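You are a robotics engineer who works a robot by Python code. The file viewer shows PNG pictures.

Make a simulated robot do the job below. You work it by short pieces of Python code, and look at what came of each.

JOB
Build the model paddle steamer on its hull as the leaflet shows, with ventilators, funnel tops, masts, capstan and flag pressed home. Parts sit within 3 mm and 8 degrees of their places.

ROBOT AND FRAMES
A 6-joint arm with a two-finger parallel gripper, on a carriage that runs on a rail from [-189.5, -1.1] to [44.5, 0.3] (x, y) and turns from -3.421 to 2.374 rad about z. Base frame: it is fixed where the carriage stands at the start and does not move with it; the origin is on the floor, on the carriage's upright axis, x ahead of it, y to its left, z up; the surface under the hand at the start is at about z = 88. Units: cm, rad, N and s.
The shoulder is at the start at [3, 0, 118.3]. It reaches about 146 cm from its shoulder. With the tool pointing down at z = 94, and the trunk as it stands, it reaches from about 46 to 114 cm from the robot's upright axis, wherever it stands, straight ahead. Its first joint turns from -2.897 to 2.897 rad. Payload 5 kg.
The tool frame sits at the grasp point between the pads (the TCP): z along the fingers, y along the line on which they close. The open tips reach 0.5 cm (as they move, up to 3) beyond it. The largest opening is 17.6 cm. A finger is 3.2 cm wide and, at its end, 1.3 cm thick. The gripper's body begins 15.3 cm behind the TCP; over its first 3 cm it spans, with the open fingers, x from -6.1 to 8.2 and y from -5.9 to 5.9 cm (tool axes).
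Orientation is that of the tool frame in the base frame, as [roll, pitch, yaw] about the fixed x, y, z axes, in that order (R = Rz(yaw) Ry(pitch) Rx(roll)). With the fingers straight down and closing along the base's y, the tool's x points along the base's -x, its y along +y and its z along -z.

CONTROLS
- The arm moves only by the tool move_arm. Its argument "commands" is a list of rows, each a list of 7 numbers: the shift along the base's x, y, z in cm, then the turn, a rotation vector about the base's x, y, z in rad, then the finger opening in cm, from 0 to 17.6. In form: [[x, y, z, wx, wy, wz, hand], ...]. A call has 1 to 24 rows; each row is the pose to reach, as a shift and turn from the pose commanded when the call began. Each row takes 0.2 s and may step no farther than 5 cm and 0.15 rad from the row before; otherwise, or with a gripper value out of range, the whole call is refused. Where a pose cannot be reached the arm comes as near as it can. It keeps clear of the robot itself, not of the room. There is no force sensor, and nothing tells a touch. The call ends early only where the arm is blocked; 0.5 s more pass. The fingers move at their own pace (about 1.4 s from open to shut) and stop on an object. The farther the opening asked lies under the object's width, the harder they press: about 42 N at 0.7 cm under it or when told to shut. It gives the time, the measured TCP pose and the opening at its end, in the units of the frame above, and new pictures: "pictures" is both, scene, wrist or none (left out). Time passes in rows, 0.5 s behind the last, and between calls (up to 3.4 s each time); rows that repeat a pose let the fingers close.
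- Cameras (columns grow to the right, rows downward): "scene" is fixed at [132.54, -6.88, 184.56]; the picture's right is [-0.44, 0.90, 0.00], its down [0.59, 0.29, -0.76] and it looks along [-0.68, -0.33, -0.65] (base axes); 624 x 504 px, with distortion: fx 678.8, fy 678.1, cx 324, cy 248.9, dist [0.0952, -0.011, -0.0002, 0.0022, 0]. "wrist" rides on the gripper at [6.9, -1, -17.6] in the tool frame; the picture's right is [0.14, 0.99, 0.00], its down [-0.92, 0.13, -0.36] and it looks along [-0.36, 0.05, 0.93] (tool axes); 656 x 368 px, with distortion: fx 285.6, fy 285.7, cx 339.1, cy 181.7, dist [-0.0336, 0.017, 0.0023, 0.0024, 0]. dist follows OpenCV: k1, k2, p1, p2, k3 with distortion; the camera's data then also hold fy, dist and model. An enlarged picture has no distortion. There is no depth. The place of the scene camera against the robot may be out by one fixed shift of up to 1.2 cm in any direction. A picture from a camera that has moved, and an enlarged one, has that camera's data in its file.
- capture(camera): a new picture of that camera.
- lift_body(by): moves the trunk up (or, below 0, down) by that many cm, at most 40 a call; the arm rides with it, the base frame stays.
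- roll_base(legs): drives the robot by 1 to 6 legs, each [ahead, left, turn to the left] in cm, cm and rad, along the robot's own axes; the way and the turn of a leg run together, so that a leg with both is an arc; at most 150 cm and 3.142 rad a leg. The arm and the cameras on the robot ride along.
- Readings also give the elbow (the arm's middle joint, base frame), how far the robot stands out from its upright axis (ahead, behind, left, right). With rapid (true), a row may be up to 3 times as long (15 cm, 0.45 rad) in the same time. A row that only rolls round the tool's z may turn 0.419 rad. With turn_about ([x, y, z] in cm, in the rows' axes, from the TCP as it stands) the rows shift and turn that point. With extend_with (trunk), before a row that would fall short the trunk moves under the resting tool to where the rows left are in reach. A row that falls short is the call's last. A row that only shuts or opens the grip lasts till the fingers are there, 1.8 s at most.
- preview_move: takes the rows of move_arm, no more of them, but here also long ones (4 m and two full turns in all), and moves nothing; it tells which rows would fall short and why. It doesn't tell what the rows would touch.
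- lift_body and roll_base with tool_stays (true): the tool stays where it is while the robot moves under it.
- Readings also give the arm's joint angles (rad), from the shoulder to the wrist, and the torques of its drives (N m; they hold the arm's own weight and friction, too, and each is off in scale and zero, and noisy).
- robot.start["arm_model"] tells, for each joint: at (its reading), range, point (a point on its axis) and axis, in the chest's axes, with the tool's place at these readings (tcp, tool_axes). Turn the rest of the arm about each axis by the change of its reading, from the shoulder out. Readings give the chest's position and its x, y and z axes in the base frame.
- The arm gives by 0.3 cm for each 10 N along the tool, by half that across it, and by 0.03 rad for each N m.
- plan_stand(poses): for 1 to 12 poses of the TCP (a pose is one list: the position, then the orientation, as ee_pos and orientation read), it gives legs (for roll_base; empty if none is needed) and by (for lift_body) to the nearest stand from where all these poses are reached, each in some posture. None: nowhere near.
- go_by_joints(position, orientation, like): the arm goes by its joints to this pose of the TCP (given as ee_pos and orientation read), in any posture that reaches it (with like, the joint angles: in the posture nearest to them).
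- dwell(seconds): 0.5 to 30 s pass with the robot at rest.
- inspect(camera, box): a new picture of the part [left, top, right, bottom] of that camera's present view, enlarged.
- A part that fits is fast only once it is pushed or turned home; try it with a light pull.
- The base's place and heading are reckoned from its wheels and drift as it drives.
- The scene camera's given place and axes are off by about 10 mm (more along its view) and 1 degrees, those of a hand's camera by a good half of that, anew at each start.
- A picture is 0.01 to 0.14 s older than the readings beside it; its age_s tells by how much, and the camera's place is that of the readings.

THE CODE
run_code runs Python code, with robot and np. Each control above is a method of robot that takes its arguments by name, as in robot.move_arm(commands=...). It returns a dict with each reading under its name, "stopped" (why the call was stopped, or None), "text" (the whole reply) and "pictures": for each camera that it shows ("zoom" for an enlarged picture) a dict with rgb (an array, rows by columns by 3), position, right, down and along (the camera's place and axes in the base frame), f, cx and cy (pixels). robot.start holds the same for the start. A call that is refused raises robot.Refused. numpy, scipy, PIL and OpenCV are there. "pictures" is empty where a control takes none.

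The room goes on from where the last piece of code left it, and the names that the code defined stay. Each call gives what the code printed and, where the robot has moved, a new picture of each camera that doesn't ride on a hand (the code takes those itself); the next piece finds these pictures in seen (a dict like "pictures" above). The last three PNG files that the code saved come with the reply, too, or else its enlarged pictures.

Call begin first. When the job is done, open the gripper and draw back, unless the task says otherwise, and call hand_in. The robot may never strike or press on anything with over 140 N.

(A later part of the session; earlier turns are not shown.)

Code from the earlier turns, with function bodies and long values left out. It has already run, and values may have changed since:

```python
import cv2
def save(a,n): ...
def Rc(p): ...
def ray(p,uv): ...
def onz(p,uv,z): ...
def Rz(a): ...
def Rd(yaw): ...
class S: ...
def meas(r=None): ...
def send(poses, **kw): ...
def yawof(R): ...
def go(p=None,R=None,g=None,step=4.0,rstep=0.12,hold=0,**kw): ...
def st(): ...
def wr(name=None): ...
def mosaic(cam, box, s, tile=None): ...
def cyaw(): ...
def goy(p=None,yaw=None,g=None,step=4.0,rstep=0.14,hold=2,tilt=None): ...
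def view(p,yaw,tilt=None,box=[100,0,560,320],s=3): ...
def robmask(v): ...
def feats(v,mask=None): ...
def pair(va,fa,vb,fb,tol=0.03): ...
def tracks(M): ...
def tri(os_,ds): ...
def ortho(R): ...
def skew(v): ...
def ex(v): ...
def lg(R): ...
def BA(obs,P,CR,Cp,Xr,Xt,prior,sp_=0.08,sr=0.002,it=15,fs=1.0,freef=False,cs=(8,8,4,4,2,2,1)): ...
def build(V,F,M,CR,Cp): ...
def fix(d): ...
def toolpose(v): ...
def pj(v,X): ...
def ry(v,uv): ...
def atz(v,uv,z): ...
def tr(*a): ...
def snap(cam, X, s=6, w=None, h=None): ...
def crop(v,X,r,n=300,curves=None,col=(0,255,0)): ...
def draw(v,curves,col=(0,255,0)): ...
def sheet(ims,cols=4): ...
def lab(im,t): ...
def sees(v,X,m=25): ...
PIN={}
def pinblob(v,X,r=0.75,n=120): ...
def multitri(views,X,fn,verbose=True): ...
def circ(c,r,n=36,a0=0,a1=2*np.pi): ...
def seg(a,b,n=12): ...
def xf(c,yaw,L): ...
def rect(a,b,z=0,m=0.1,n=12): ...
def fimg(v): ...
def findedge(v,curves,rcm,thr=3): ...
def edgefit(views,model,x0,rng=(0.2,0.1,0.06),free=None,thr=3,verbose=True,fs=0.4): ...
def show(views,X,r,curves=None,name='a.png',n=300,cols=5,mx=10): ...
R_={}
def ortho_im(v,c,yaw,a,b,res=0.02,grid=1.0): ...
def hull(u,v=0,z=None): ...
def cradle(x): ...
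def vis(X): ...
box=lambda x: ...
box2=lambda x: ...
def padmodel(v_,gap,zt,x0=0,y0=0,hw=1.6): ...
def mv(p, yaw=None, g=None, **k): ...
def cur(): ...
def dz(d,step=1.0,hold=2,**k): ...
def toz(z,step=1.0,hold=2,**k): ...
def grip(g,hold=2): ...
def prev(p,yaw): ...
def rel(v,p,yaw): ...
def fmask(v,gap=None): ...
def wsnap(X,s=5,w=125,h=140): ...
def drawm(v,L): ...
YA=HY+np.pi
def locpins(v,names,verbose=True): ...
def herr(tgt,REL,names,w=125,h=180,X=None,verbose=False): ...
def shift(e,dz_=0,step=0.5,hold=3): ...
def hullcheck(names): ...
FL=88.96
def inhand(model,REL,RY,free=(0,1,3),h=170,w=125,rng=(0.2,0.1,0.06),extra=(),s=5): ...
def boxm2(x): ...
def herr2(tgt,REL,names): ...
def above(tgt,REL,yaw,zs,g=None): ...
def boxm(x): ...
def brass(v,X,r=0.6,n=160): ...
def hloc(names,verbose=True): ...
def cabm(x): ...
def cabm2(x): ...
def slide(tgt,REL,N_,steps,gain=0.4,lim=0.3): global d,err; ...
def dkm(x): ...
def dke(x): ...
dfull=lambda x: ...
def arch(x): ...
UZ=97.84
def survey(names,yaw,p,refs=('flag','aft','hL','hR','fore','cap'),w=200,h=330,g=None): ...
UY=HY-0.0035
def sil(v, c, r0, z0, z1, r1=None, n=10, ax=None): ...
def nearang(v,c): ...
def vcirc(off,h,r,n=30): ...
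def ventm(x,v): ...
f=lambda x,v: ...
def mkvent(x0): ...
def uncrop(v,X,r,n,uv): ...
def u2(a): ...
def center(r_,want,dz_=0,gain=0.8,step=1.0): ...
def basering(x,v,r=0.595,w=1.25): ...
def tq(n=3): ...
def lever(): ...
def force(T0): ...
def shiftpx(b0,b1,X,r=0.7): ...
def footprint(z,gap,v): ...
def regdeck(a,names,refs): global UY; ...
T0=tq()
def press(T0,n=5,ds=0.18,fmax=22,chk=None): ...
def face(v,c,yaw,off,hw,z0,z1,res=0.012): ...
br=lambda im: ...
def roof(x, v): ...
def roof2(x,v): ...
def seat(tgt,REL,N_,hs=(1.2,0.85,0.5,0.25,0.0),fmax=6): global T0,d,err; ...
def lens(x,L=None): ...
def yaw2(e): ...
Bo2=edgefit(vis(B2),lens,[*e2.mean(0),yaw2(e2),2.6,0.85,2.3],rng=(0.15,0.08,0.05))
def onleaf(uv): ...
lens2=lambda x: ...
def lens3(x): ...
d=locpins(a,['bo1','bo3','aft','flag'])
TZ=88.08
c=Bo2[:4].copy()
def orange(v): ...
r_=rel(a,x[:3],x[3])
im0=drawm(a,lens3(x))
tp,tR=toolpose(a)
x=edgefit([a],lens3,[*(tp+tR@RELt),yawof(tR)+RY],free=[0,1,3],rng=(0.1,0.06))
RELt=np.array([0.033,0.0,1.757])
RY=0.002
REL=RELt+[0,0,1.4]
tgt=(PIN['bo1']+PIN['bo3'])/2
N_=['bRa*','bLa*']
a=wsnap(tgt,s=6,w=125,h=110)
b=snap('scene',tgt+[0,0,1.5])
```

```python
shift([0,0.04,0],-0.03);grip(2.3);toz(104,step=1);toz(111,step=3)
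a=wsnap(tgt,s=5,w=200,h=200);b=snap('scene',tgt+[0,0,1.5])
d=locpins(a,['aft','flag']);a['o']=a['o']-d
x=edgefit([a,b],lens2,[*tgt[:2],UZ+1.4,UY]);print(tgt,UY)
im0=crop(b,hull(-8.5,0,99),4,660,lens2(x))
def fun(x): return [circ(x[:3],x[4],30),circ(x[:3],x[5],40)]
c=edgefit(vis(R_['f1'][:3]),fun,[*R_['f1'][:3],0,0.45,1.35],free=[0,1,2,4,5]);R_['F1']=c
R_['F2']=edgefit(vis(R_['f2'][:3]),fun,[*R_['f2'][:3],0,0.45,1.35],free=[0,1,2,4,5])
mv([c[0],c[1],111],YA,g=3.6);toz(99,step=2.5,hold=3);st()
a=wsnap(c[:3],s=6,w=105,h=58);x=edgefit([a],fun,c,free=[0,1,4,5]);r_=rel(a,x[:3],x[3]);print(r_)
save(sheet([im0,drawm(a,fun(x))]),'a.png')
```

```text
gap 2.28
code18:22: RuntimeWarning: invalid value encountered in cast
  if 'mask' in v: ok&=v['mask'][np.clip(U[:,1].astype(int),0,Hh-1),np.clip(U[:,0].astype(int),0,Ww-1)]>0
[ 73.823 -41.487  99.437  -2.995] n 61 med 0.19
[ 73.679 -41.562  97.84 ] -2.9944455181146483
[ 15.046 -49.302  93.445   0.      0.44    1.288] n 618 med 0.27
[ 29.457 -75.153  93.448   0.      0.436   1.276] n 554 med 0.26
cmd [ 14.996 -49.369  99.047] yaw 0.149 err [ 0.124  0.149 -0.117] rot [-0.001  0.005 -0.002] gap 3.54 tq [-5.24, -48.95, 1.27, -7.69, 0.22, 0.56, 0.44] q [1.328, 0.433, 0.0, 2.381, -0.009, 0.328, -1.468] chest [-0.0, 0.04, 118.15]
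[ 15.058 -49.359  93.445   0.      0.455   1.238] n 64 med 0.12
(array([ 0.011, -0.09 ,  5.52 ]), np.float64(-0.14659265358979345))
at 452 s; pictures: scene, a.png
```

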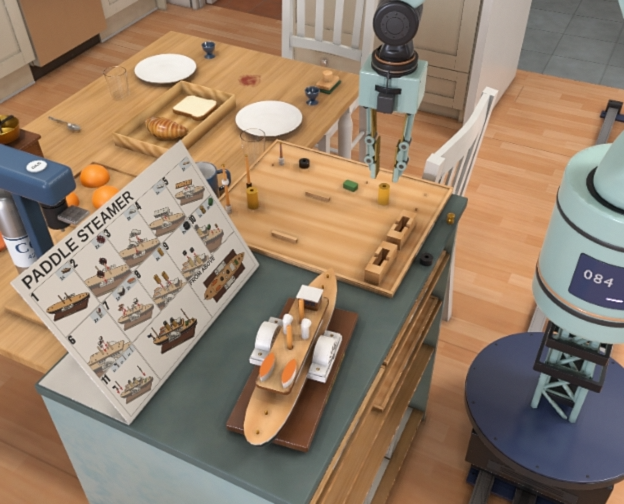

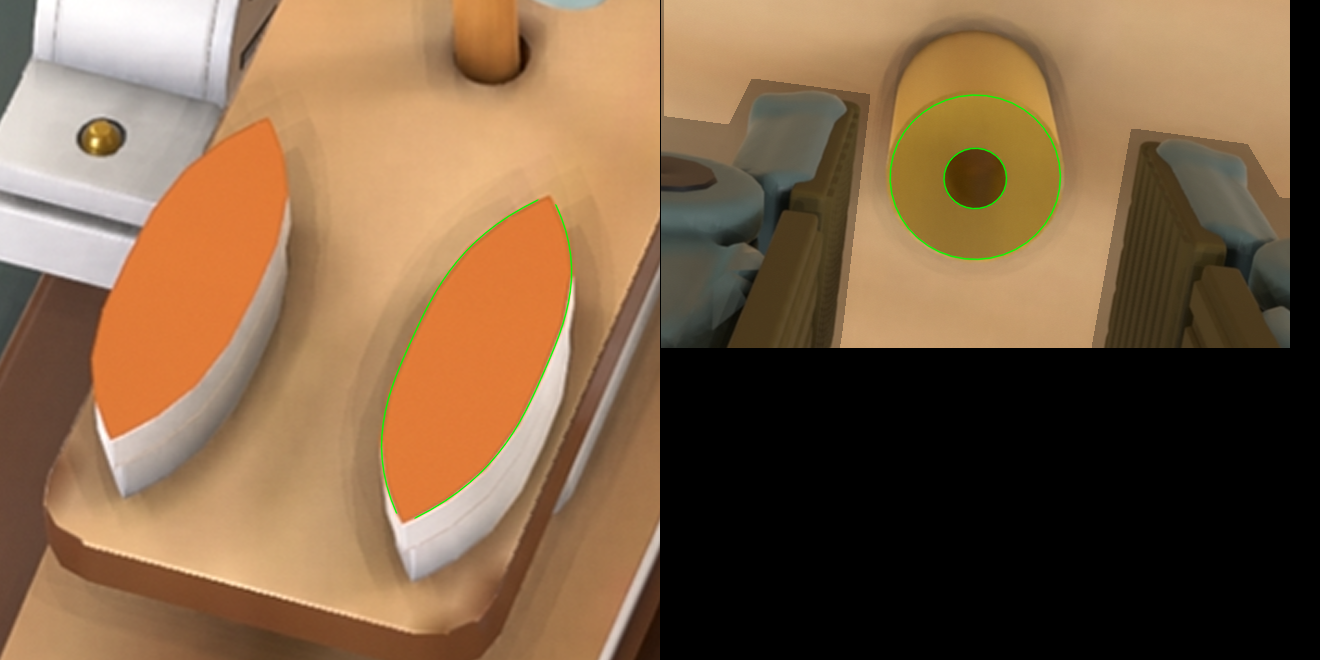

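```python
hole=lambda x:[circ(x[:3],x[4],36)]
def pickround(c,r_,zt,g1,g2):
    center(r_[0],(0.0,-0.01),zt-cur()[2])
    grip(g1);grip(g2,hold=3)
    a=wsnap(c[:3],s=6,w=105,h=58);x=edgefit([a],hole,[*c[:3],0,0.455],free=[0,1,4]);RELt,_=rel(a,x[:3],0);print(RELt)
    toz(zt+2,step=0.7);toz(115,step=2.5)
    a,x,RELt,_=inhand(hole,RELt,0,free=(0,1,4),w=105,h=58,s=6,rng=(0.1,0.06),extra=(0.455,))
    return a,x,RELt
c[2]=93.46
a,x,RELt=pickround(c,r_,94.3,3.0,2.1)
REL=RELt+[0,0,4.5]
base=x[:3]-[0,0,4.5];y=edgefit([a],lambda x,v:basering(x,v,1.3,1.0),[*base,0],free=[0,1]);print(y[:3]-base)
im0=drawm(a,hole(x)+basering(y,a,1.3,1.0))
tgt=hull(-3,0,UZ)
above(tgt,REL,YA,6.3)
N_=['bLf*','bRf*']
err,d=herr2(tgt,REL,N_)
a=wsnap(tgt+[0,0,6],s=5,w=200,h=180);b=snap('scene',tgt+[0,0,6])
save(sheet([a['rgb'],crop(b,tgt+[0,0,6],4,660)]),'a.png');save(im0,'b.png')
```

```text
gap 2.96
gap 2.59
[ 15.067 -49.407  93.46    0.      0.456] n 40 med 0.03
[0.017 0.002 0.8  ]
[ 15.002 -49.35  114.23    0.149   0.457] n 40 med 0.01
inhand (array([0.018, 0.002, 0.8  ]), np.float64(0.0)) gap 2.59
[ 15.002 -49.366 109.73    0.   ] n 8 med 0.11
[ 0.    -0.016  0.   ]
   bLf* [0.005 0.017]   bRf* [-0.014  0.002] err [-0.015  0.041  6.315] dyaw 0.0010 z-cmd 0.030 gap 2.59 tq -66.71 [-16.66, 0.29, 0.61, 0.23]
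at 464 s; pictures: scene, a.png, b.png
```

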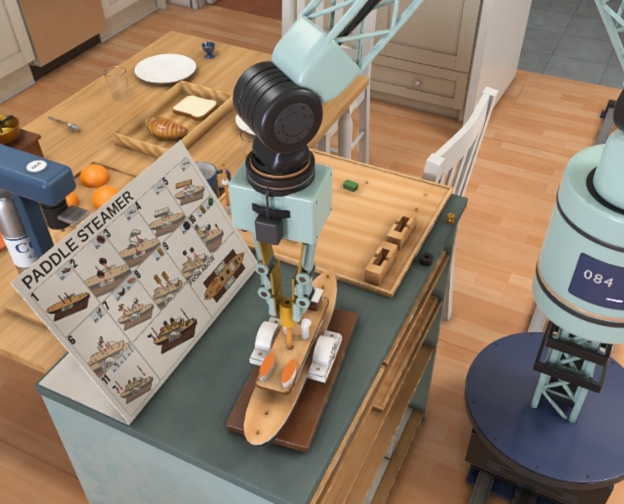

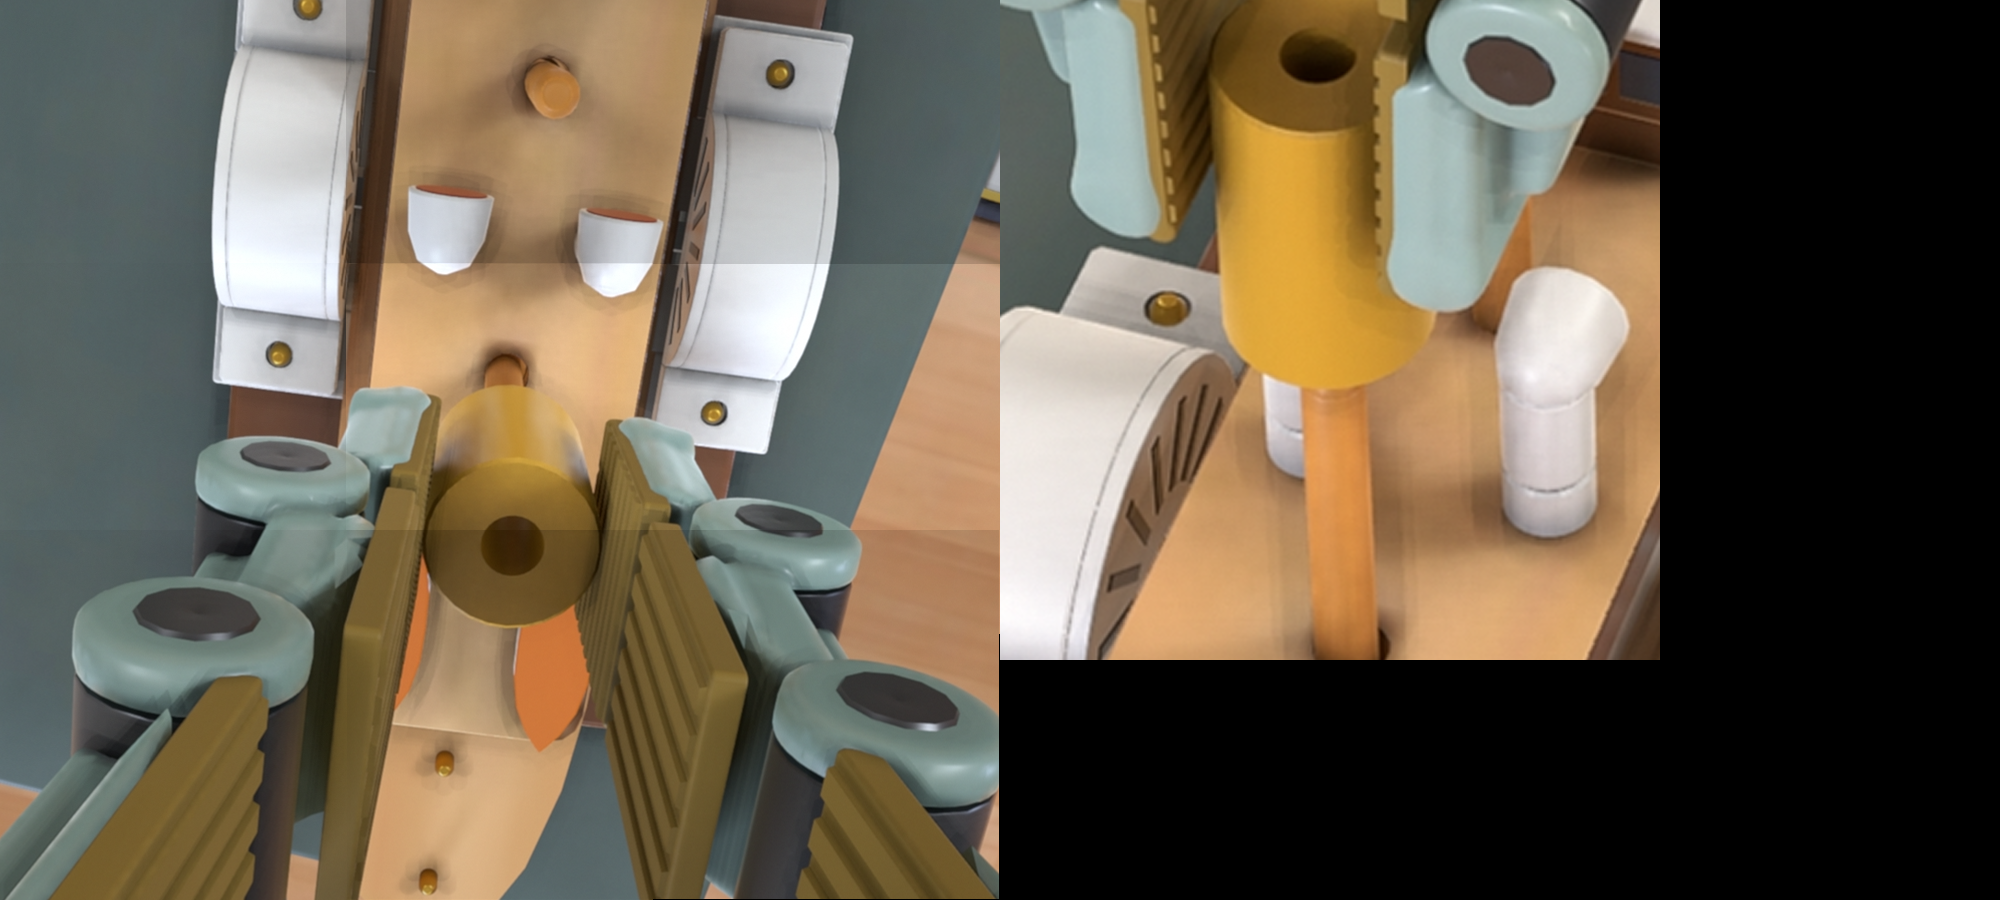

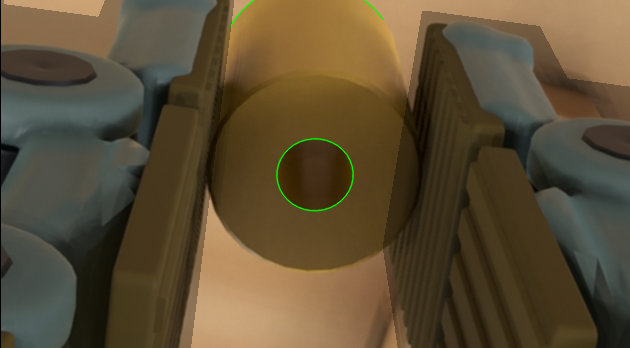

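```python
def seat2(tgt,REL,N_,hs,fmax=7,gain=0.5):
    global err,d,T0
    T0=tq(4);z0=cur()[2]
    for h in hs:
        assert np.abs(err[:2]).max()<0.3
        dd=(cur()[2]-REL[2]-tgt[2])-h
        shift(err*gain,-dd,step=max(0.15,dd/4));err,d=herr2(tgt,REL,N_)
        F_=force(T0);print('h',h,'F %.1f'%F_)
        if F_>fmax or meas()[0][2]-cur()[2]>0.3: print('CONTACT');return False
    return True
N_=['bLa*','bRa*']
seat2(tgt,REL,N_,(5.55,5.1,4.6,3.5,2.2,1.0,0.4,0.0))
a=wsnap(tgt+[0,0,3],s=5,w=125,h=140);b=snap('scene',tgt+[0,0,3])
save(sheet([a['rgb'],crop(b,tgt+[0,0,3],4,660)]),'a.png')
```

```text
bLa* [-0.067 -0.059]   bRa* [-0.043 -0.079] err [0.054 0.032 5.57 ] dyaw -0.0020 z-cmd 0.040 gap 2.59 tq -67.53 [-17.51, 0.02, 0.51, 0.35]
h 5.55 F 1.5
   bLa* [-0.086 -0.054]   bRa* [-0.064 -0.084] err [0.05  0.039 5.085] dyaw -0.0020 z-cmd -0.030 gap 2.59 tq -67.42 [-17.53, -0.14, 0.46, 0.25]
h 5.1 F 0.5
   bLa* [-0.054 -0.02 ]   bRa* [-0.05  -0.032] err [ 0.05  -0.013  4.625] dyaw 0.0000 z-cmd 0.050 gap 2.59 tq -68.43 [-18.17, 0.06, 0.78, 0.39]
h 4.6 F -0.0
   bLa* [-0.059 -0.065]   bRa* [-0.059 -0.072] err [-0.001 -0.028  3.49 ] dyaw 0.0000 z-cmd -0.020 gap 2.59 tq -70.43 [-15.73, 0.08, 0.59, 0.14]
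h 3.5 F -1.8
   bLa* [-0.039  0.   ]   bRa* [-0.031 -0.007] err [-0.006 -0.035  2.16 ] dyaw 0.0000 z-cmd -0.080 gap 2.59 tq -69.49 [-15.58, 0.09, 0.72, 0.16]
h 2.2 F -0.6
   bLa* [-0.104 -0.041]   bRa* [-0.081 -0.042] err [-0.011 -0.01   1.085] dyaw -0.0020 z-cmd 0.170 gap 2.59 tq -68.76 [-16.7, 0.06, 0.46, 0.26]
h 1.0 F -1.1
   bLa* [-0.098 -0.032]   bRa* [-0.086 -0.061] err [ 0.011 -0.007  0.345] dyaw -0.0020 z-cmd -0.110 gap 2.59 tq -70.26 [-16.29, 0.08, 0.37, 0.29]
h 0.4 F -2.0
   bLa* [0.002 0.009]   bRa* [-0.03   0.017] err [ 0.004 -0.009  0.07 ] dyaw -0.0020 z-cmd 0.140 gap 2.59 tq -69.26 [-16.23, -0.07, 0.53, 0.22]
h 0.0 F -1.5
at 486 s; pictures: scene, a.png
```

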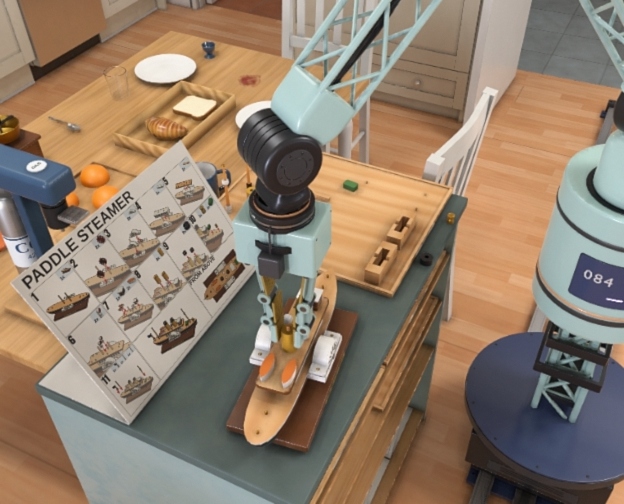

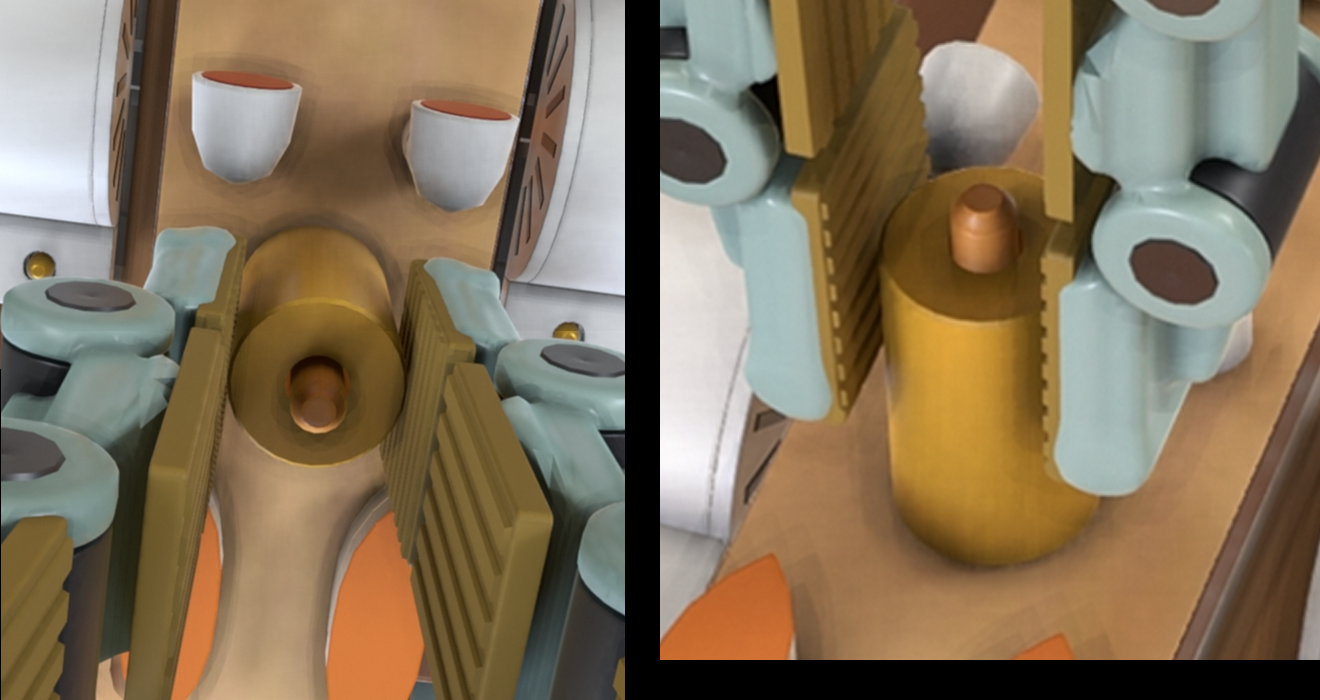

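```python
dz(-0.05);grip(3.4);toz(108,step=1);toz(113,step=3)
c=R_['F2'].copy();c[2]=93.46
mv([32,-55,113],0.0,g=3.4)
mv([c[0],c[1],113]);toz(99,step=2.5,hold=3);st()
a=wsnap(c[:3],s=5,w=220,h=160);x=edgefit([a],hole,[*c[:3],0,0.455],free=[0,1,4]);r_=rel(a,x[:3],x[3]);print(r_)
b=snap('scene',c[:3]+[0,0,5],s=4)
save(sheet([drawm(a,hole(x)),b['rgb']],1),'a.png')
```

```text
gap 3.4
cmd [ 29.407 -75.22   99.047] yaw 0.000 err [-0.027  0.     0.003] rot [-0.003 -0.001  0.001] gap 3.4 tq [-5.29, -70.61, 2.87, -14.37, 0.28, 0.3, 0.21] q [1.23, 0.703, 0.0, 1.726, -0.002, 0.712, -1.23] chest [-0.0, 0.03, 118.15]
[ 29.49  -75.232  93.46    0.      0.454] n 40 med 0.05
(array([-0.066, -0.031,  5.565]), np.float64(-0.0005926535897935459))
at 497 s; pictures: scene, a.png
```

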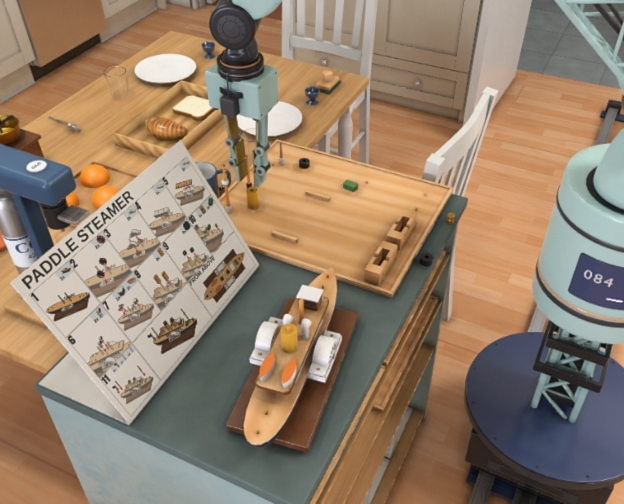

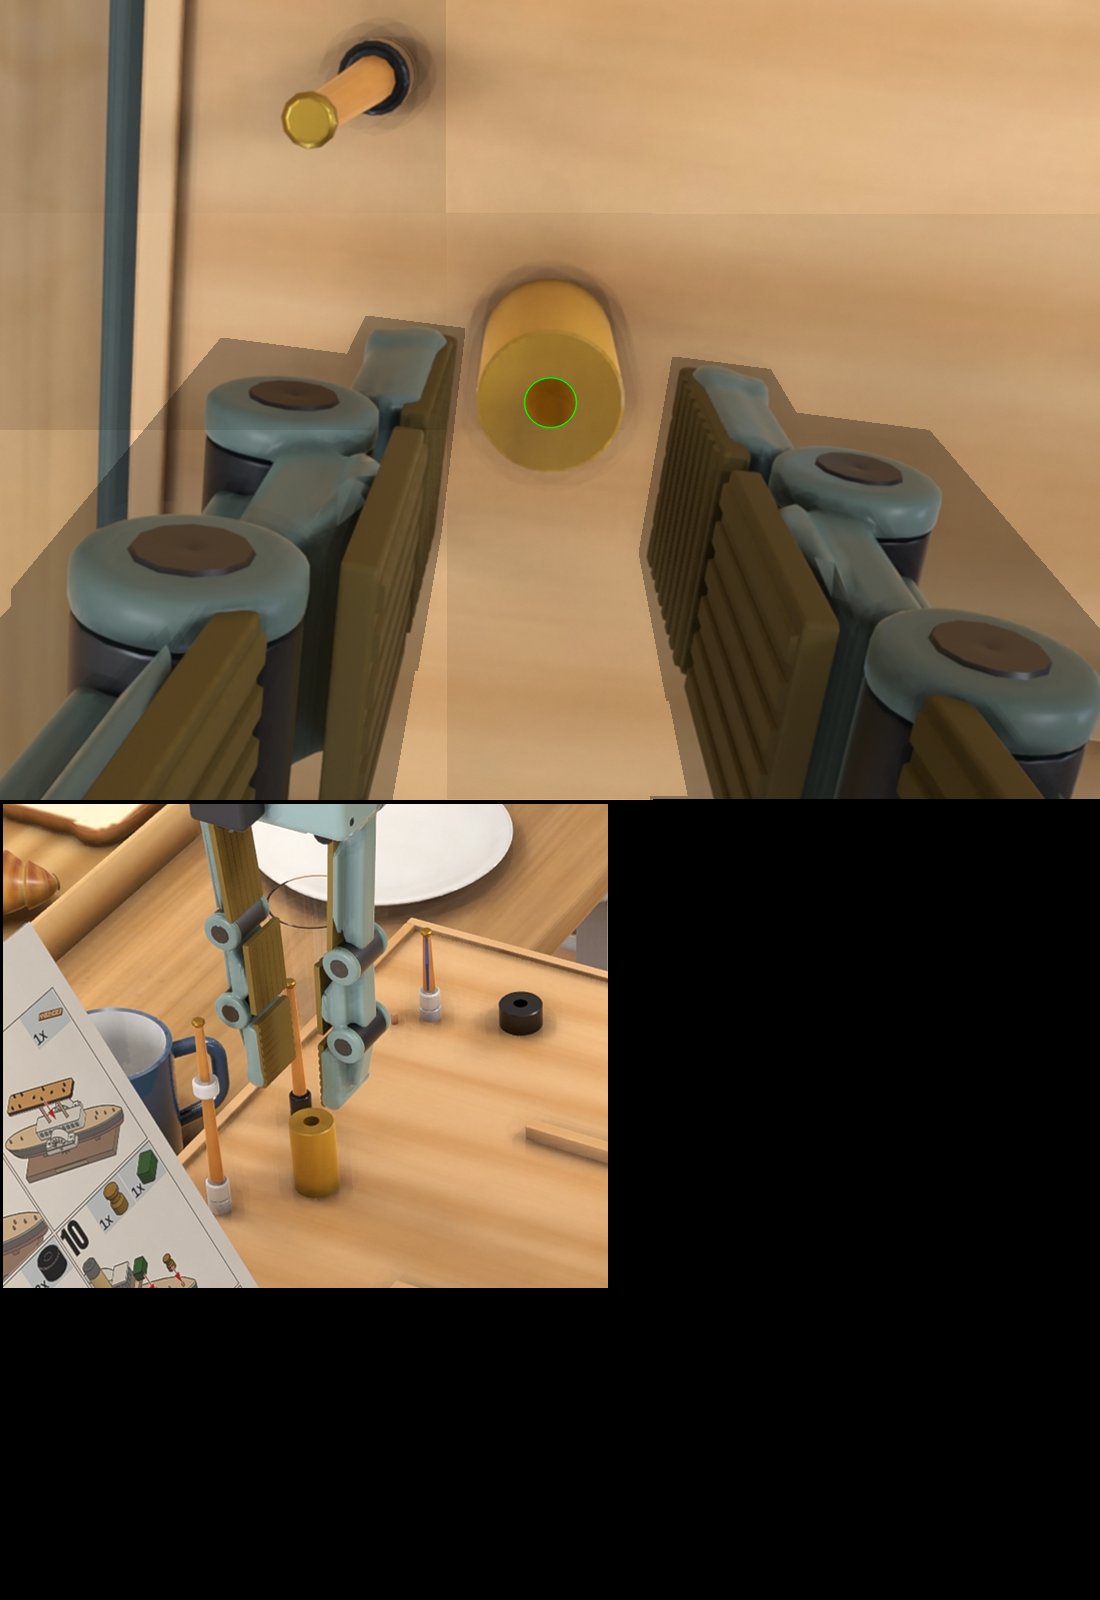

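```python
a,x,RELt=pickround(c,r_,94.3,3.0,2.1)
REL=RELt+[0,0,4.5]
mv([32,-55,115],YA)
tgt=hull(3,0,UZ)
above(tgt,REL,YA,6.3)
N_=['bLf*','bRf*']
err,d=herr2(tgt,REL,N_+['hL','hR'])
ok=seat2(tgt,REL,N_,(5.55,5.1,4.6,3.5,2.2,1.0,0.4,0.0))
a=wsnap(tgt+[0,0,3],s=5,w=160,h=140);b=snap('scene',tgt+[0,0,3])
save(sheet([a['rgb'],crop(b,tgt+[0,0,3],4,660)]),'a.png')
```

```text
gap 2.98
gap 2.59
[ 29.504 -75.144  93.46    0.      0.458] n 40 med 0.23
[-0.034  0.003  0.875]
[ 29.588 -75.178 114.13    0.001   0.455] n 40 med 0.04
inhand (array([-0.034,  0.002,  0.875]), np.float64(0.0)) gap 2.59
   bLf* [0.003 0.019]   bRf* [0.003 0.011]   hL [0.064 0.013]   hR [ 0.066 -0.032] err [-0.004  0.074  6.278] dyaw 0.0020 z-cmd -0.045 gap 2.59 tq -62.69 [-17.25, 0.34, 0.58, -0.06]
   bLf* [-0.044  0.005]   bRf* [-0.043  0.006] err [0.05  0.028 5.668] dyaw 0.0020 z-cmd 0.235 gap 2.59 tq -63.33 [-18.46, 0.47, 0.73, 0.08]
h 5.55 F 0.6
   bLf* [-0.005 -0.012]   bRf* [-0.005 -0.023] err [ 0.064 -0.031  5.103] dyaw 0.0020 z-cmd 0.005 gap 2.59 tq -66.22 [-19.56, 0.16, 0.51, 0.26]
h 5.1 F -1.8
   bLf* [-0.046  0.074]   bRf* [-0.042  0.055] err [ 0.017 -0.044  4.638] dyaw 0.0020 z-cmd 0.075 gap 2.59 tq -64.47 [-17.07, -0.17, 0.72, 0.43]
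h 4.6 F -1.1
   bLf* [-0.063 -0.029]   bRf* [-0.06  -0.037] err [-0.01   0.013  3.523] dyaw 0.0020 z-cmd 0.045 gap 2.59 tq -65.97 [-16.4, -0.17, 0.55, 0.48]
h 3.5 F -1.9
   bLf* [-0.061 -0.014]   bRf* [-0.057 -0.039] err [0.005 0.013 2.233] dyaw 0.0020 z-cmd 0.065 gap 2.59 tq -65.49 [-16.82, 0.4, 0.87, 0.39]
h 2.2 F -2.2
   bLf* [-0.013  0.043]   bRf* [-0.014  0.03 ] err [-0.011  0.022  0.983] dyaw 0.0020 z-cmd -0.035 gap 2.59 tq -63.85 [-15.51, -0.02, 0.66, 0.28]
h 1.0 F -2.0
   bLf* [-0.052  0.02 ]   bRf* [-0.052  0.016] err [-0.     0.01   0.443] dyaw 0.0020 z-cmd 0.085 gap 2.59 tq -67.56 [-15.14, 0.22, 0.65, 0.45]
h 0.4 F -3.6
   bLf* [-0.049  0.009]   bRf* [-0.03  -0.012] err [ 0.042 -0.048  0.038] dyaw 0.0000 z-cmd 0.075 gap 2.59 tq -66.07 [-15.77, -0.04, 0.37, 0.43]
h 0.0 F -3.2
at 532 s; pictures: scene, a.png
```

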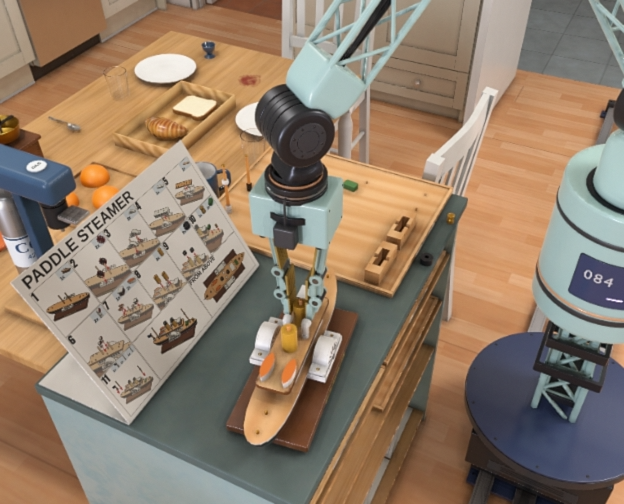

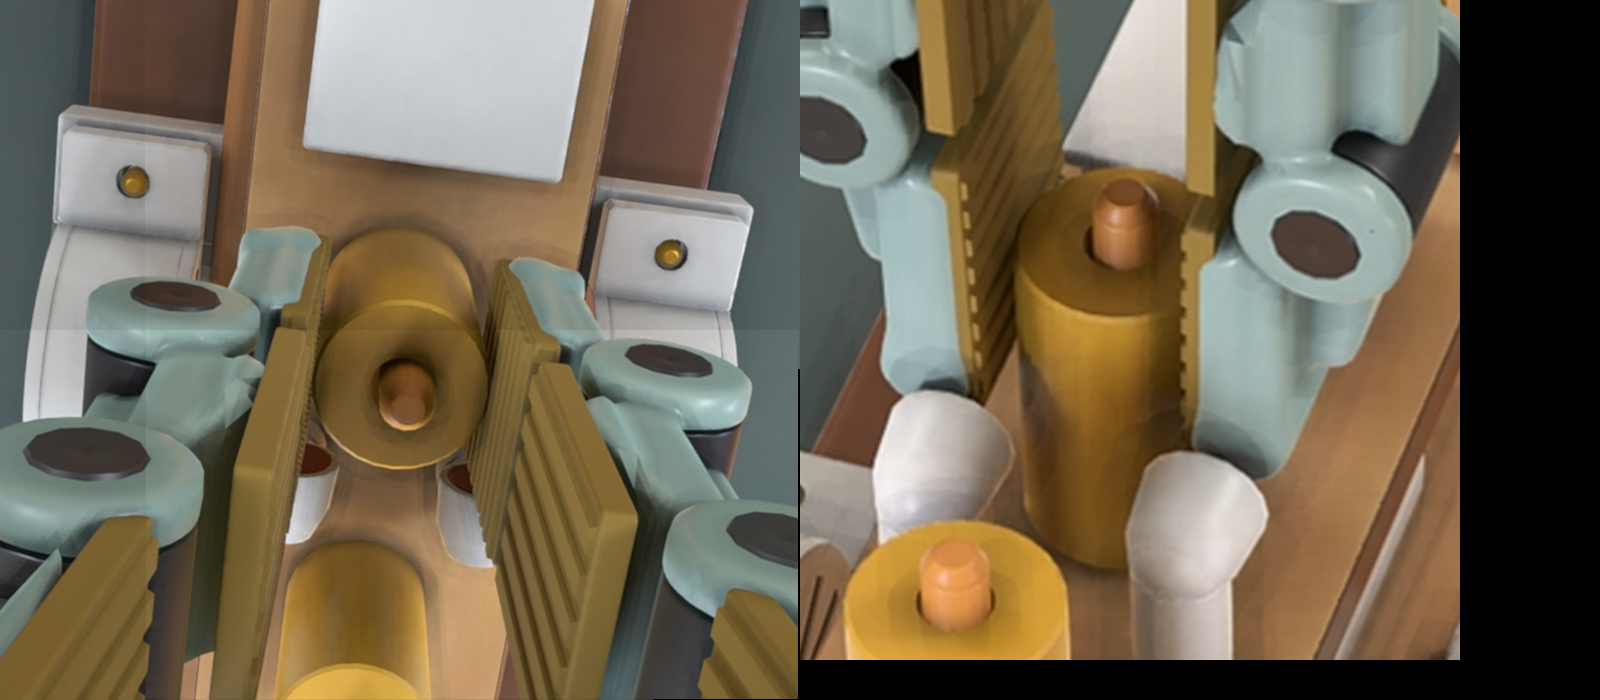

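```python
dz(-0.05);grip(3.4);toz(108,step=1);toz(113,step=3)
c=np.r_[R_['t1'][:2],90.46,0]
mv([32,-55,113],-0.7,g=3.6)
mv([c[0],c[1],110],-np.pi/2);toz(97,step=2.5,hold=3);st()
a=wsnap(c[:3],s=5,w=200,h=160)
def ring(x): return [circ(x[:3],x[4],30),circ(x[:3],x[5],40)]
x=edgefit([a],ring,[*c[:3],0,0.44,1.3],free=[0,1,4,5]);r_=rel(a,x[:3],x[3]);print(r_)
b=snap('scene',c[:3]+[0,0,3],s=5)
save(sheet([drawm(a,ring(x)),b['rgb']],2),'a.png')
```

```text
gap 3.38
cmd [ 10.293 -72.101  97.047] yaw -1.571 err [ 0.167  0.021 -0.067] rot [ 0.001 -0.001  0.   ] gap 3.55 tq [-2.55, -66.48, 1.46, -12.72, 0.17, 0.6, 0.28] q [1.468, 0.653, 0.0, 1.911, 0.0, 0.579, 0.103] chest [-0.0, 0.03, 118.15]
[ 10.431 -72.076  90.46    0.      0.444   1.345] n 76 med 0.32
(array([-0.026,  0.025,  6.53 ]), np.float64(1.5705926535897934))
at 543 s; pictures: scene, a.png
```

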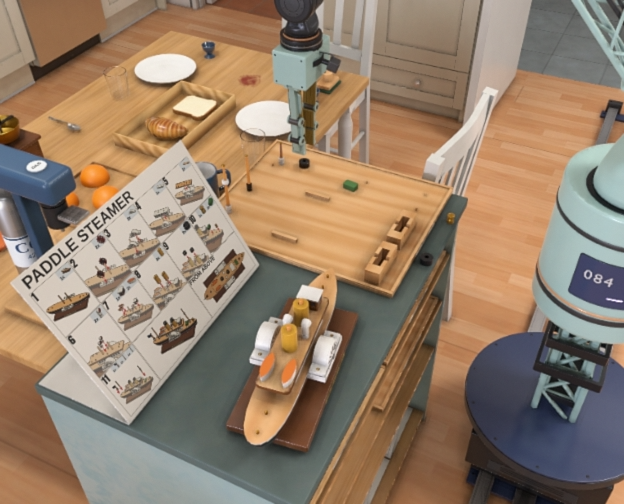

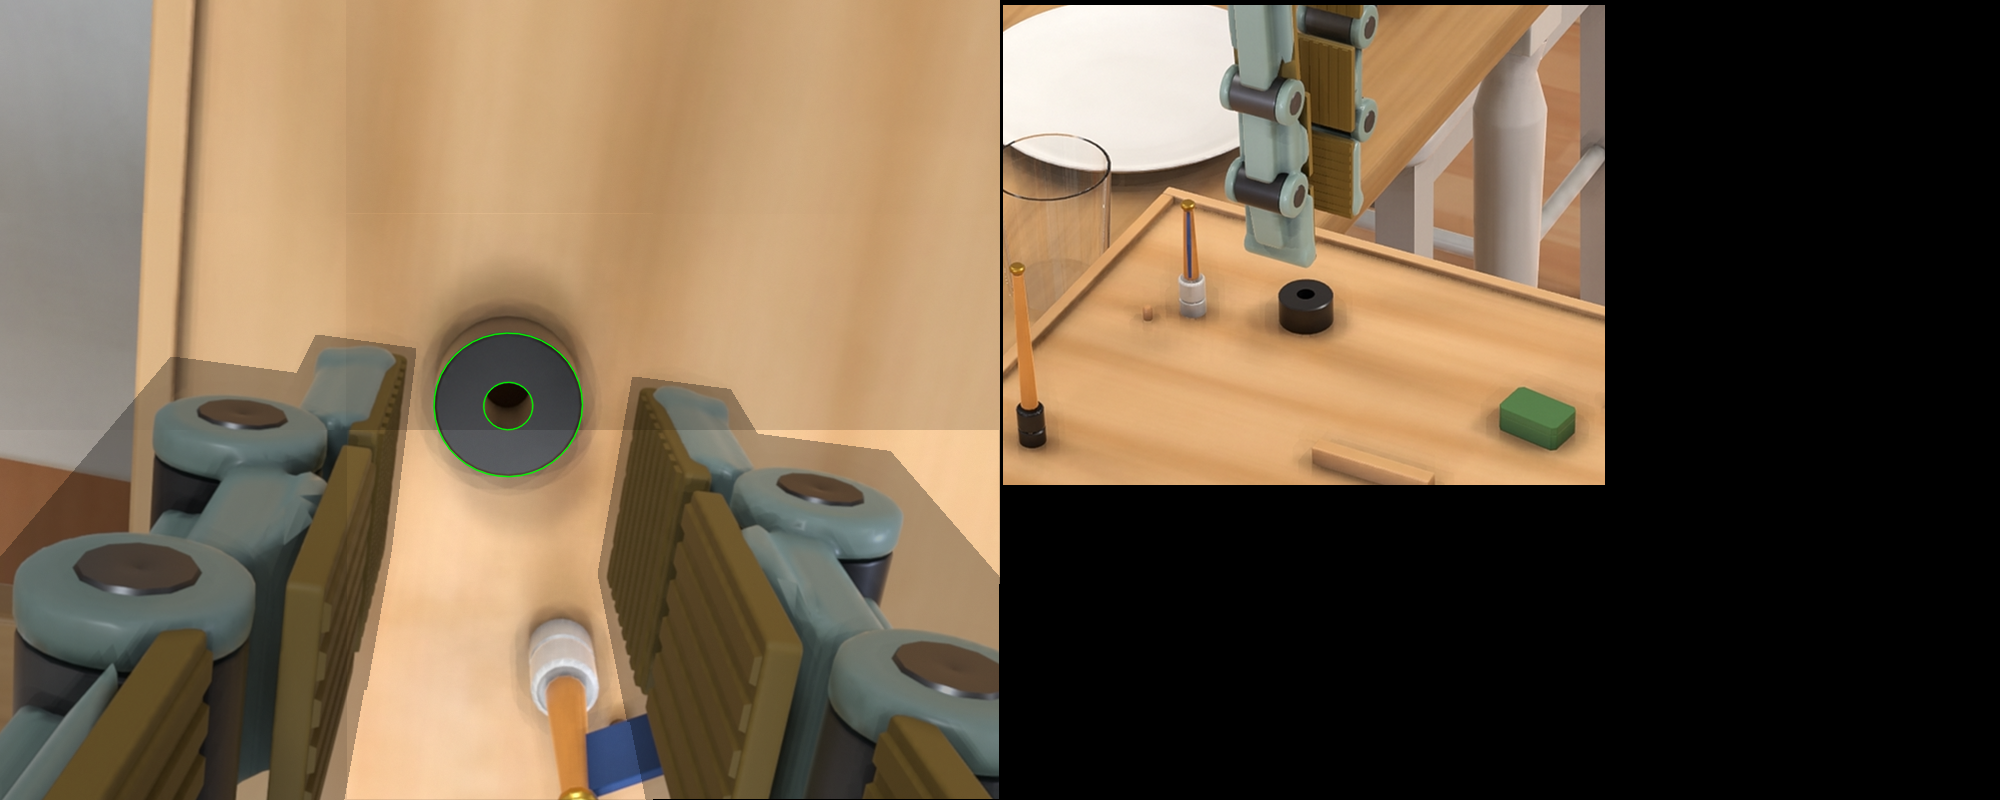

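```python
a,x,RELt=pickround(c,r_,FL+0.33+2.82,3.1,1.9)
im0=drawm(a,hole(x))
REL=RELt+[0,0,1.5]
mv([32,-55,115],-0.5)
tgt=hull(-3,0,UZ+4.5)
above(tgt,REL,YA,2.5)
N_=['bLa*','bRa*']
err,d=herr2(tgt,REL,N_)
ok=seat2(tgt,REL,N_,(1.1,0.7,0.35,0.0))
a=wsnap(tgt+[0,0,1],s=5,w=125,h=120);b=snap('scene',tgt+[0,0,1])
save(sheet([im0,a['rgb'],crop(b,tgt+[0,0,1],3,600)]),'a.png')
```

```text
gap 3.07
gap 2.68
[ 10.309 -72.084  90.46    0.      0.445] n 40 med 0.07
[-0.017 -0.008  1.645]
[ 10.381 -72.11  113.37   -1.571   0.451] n 38 med 0.11
inhand (array([-0.009, -0.006,  1.645]), np.float64(0.0)) gap 2.68
   bLa* [-0.148 -0.052]   bRa* [-0.149 -0.056] err [ 0.159 -0.038  2.568] dyaw -0.0030 z-cmd 0.135 gap 2.68 tq -67.82 [-17.79, 0.13, 0.44, 0.17]
   bLa* [-0.038  0.059]   bRa* [-0.028  0.045] err [0.013 0.002 1.103] dyaw -0.0030 z-cmd 0.005 gap 2.68 tq -67.65 [-17.61, -0.04, 0.46, 0.5]
h 1.1 F 0.6
   bLa* [-0.085  0.003]   bRa* [-0.078 -0.013] err [ 0.033 -0.007  0.728] dyaw -0.0030 z-cmd 0.055 gap 2.68 tq -68.73 [-16.86, 0.09, 0.63, 0.07]
h 0.7 F -1.0
   bLa* [-0.06   0.007]   bRa* [-0.054 -0.011] err [ 0.    -0.023  0.398] dyaw -0.0030 z-cmd 0.095 gap 2.68 tq -68.04 [-15.66, -0.06, 0.79, 0.41]
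h 0.35 F -0.2
   bLa* [-0.028 -0.02 ]   bRa* [-0.026 -0.051] err [-0.004  0.055  0.043] dyaw -0.0030 z-cmd 0.085 gap 2.68 tq -68.85 [-14.92, 0.3, 1.28, 0.42]
h 0.0 F -0.1
at 568 s; pictures: scene, a.png
```

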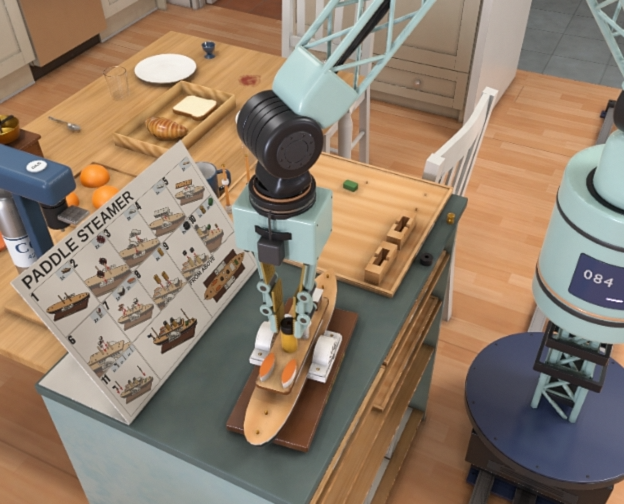

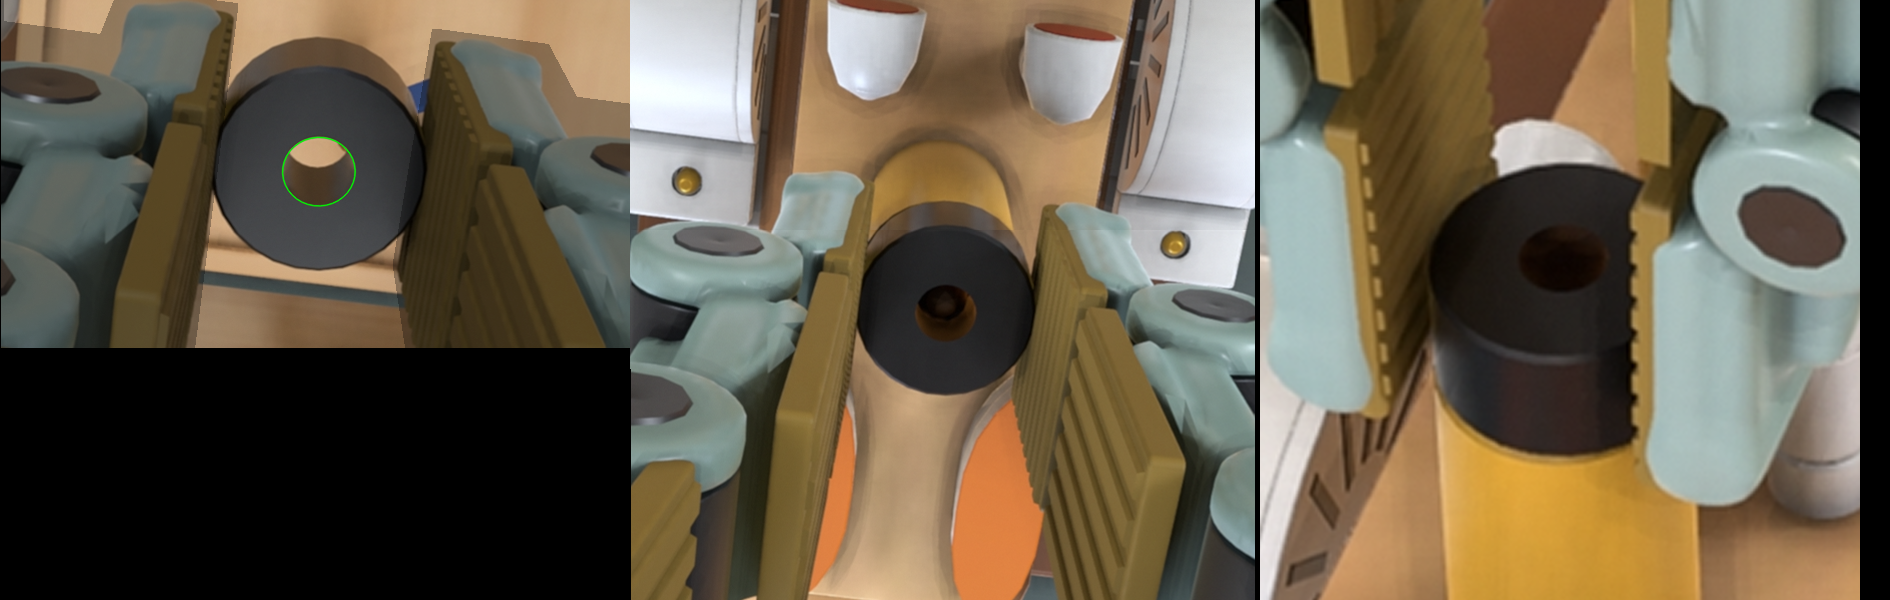

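```python
T0=tq(4)
press(T0)
inhand(hole,RELt,0,free=(0,1,4),w=105,h=58,s=6,rng=(0.1,0.06),extra=(0.455,))
def pulltest(marks,hs=(0.08,0.2),X=None):
    toz(tgt[2]+REL[2]-0.15,step=0.3,hold=3)
    X=tgt if X is None else X
    b0=snap('scene',X,s=6)
    for h in hs:
        toz(tgt[2]+REL[2]+h,step=0.1,hold=3);F_=force(T0);b1=snap('scene',X,s=6)
        print('pull h',h,'F %.1f'%F_,'meas h %.2f'%(meas()[0][2]-REL[2]-tgt[2]),{k:shiftpx(b0,b1,m_)[0] for k,m_ in marks.items()})
    return b0,b1
b0,b1=pulltest({'finger':cur()+Rd(YA)@np.array([-1.5,2.5,-1.6]),'top':tgt+[0,0,1.5],'funnelbase':hull(-4.3,0,UZ),'hull':PIN['bRa']})
save(sheet([b0['rgb'],b1['rgb']]),'a.png')
```

```text
F 3.5 cmd h -0.18 meas h 0.04 [ 0.178 -0.037  0.225] [-0.003 -0.004 -0.003] 2.68
F 7.1 cmd h -0.36 meas h 0.04 [ 0.178 -0.047  0.405] [-0.002 -0.003 -0.005] 2.68
F 11.6 cmd h -0.54 meas h 0.04 [ 0.178 -0.047  0.585] [-0.002 -0.005 -0.005] 2.68
F 16.9 cmd h -0.72 meas h 0.04 [ 0.168 -0.037  0.765] [-0.003 -0.007 -0.006] 2.66
F 16.5 cmd h -0.90 meas h -0.10 [-0.002  0.003  0.805] [-0.    -0.008 -0.006] 2.66
[ 68.592 -44.185 103.745   0.143   0.453] n 40 med 0.19
inhand (array([-0.162,  0.013,  1.646]), np.float64(0.0)) gap 2.66
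pull h 0.08 F 0.5 meas h 0.09 {'finger': array([-0.012,  0.208], dtype=float32), 'top': array([-0.011,  0.207], dtype=float32), 'funnelbase': array([0.002, 0.003], dtype=float32), 'hull': array([-0., -0.], dtype=float32)}
pull h 0.2 F -0.9 meas h 0.24 {'finger': array([-0.016,  0.274], dtype=float32), 'top': array([-0.018,  0.275], dtype=float32), 'funnelbase': array([-0.   ,  0.003], dtype=float32), 'hull': array([0., 0.], dtype=float32)}
at 584 s; pictures: scene, a.png
```

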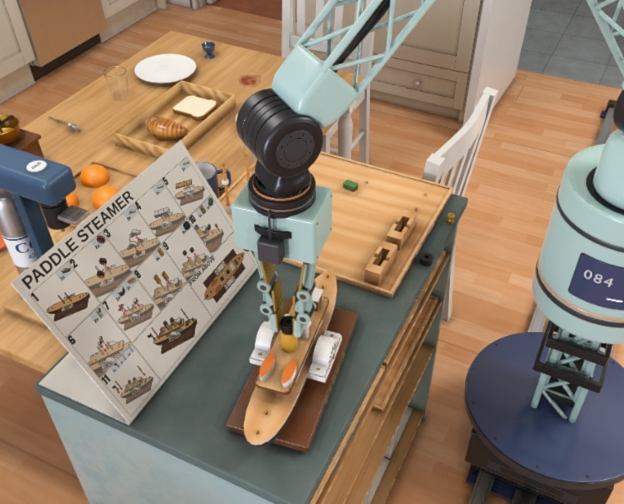

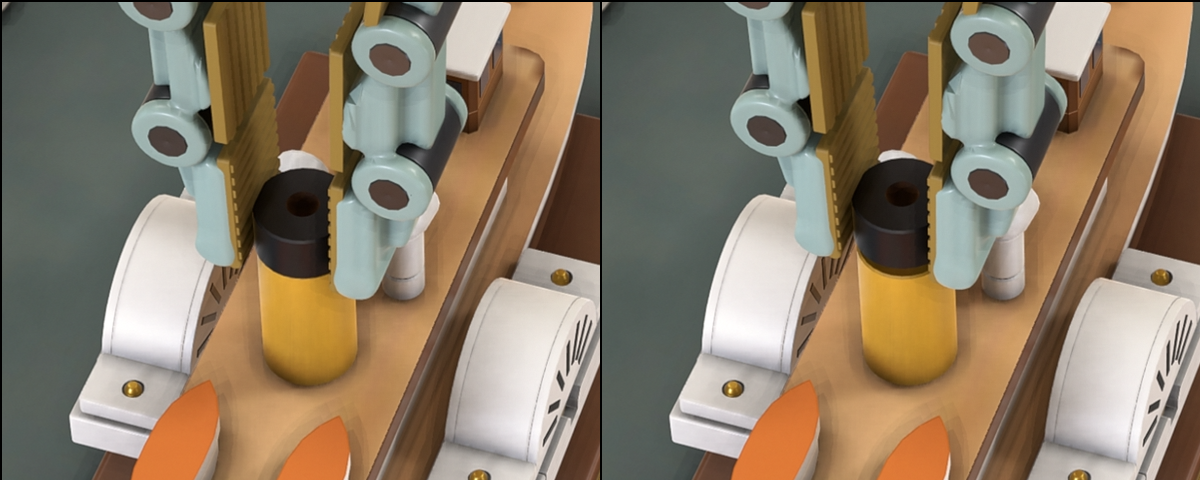

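```python
a=wsnap(tgt+[0,0,1.5],s=6,w=105,h=58);b=snap('scene',tgt+[0,0,1.5])
def tilted(x):
    R=ex([x[3],x[4],0]);return [np.array(x[:3])+circ([0,0,0],r,36)@R.T for r in(0.445,1.33)]
x=edgefit([a,b],tilted,[*(tgt+[0,0,1.75]),0,0],free=[0,1,2]);print(rel(a,x[:3],0),tgt)
im0=[crop(a,x[:3],2,500,tilted(x)),crop(b,x[:3],2.5,500,tilted(x))]
toz(tgt[2]+REL[2]-0.2,step=0.15,hold=3);print(force(T0))
grip(3.5);toz(111,step=1)
a=wsnap(tgt+[0,0,1.5],s=6,w=105,h=58);b=snap('scene',tgt+[0,0,1.5])
aa,d=hloc(['bLa*','bRa*']);a['o']=a['o']-d
x=edgefit([a,b],tilted,[*(tgt+[0,0,1.5]),0,0],free=[0,1,2]);print(tgt)
save(sheet(im0+[crop(a,x[:3],2,500,tilted(x)),crop(b,x[:3],2.5,500,tilted(x))]),'a.png')
```

```text
[ 68.552 -44.275 104.294   0.      0.   ] n 126 med 0.48
(array([-0.077, -0.008,  1.414]), np.float64(-0.15059265358979346)) [ 68.534 -44.261 102.34 ]
-0.5180426264879484
gap 3.49
   bLa* [-0.029 -0.024]   bRa* [-0.009 -0.019][ 68.566 -44.256 103.877   0.      0.   ] n 151 med 0.48
[ 68.534 -44.261 102.34 ]
at 589 s; pictures: scene, a.png
```

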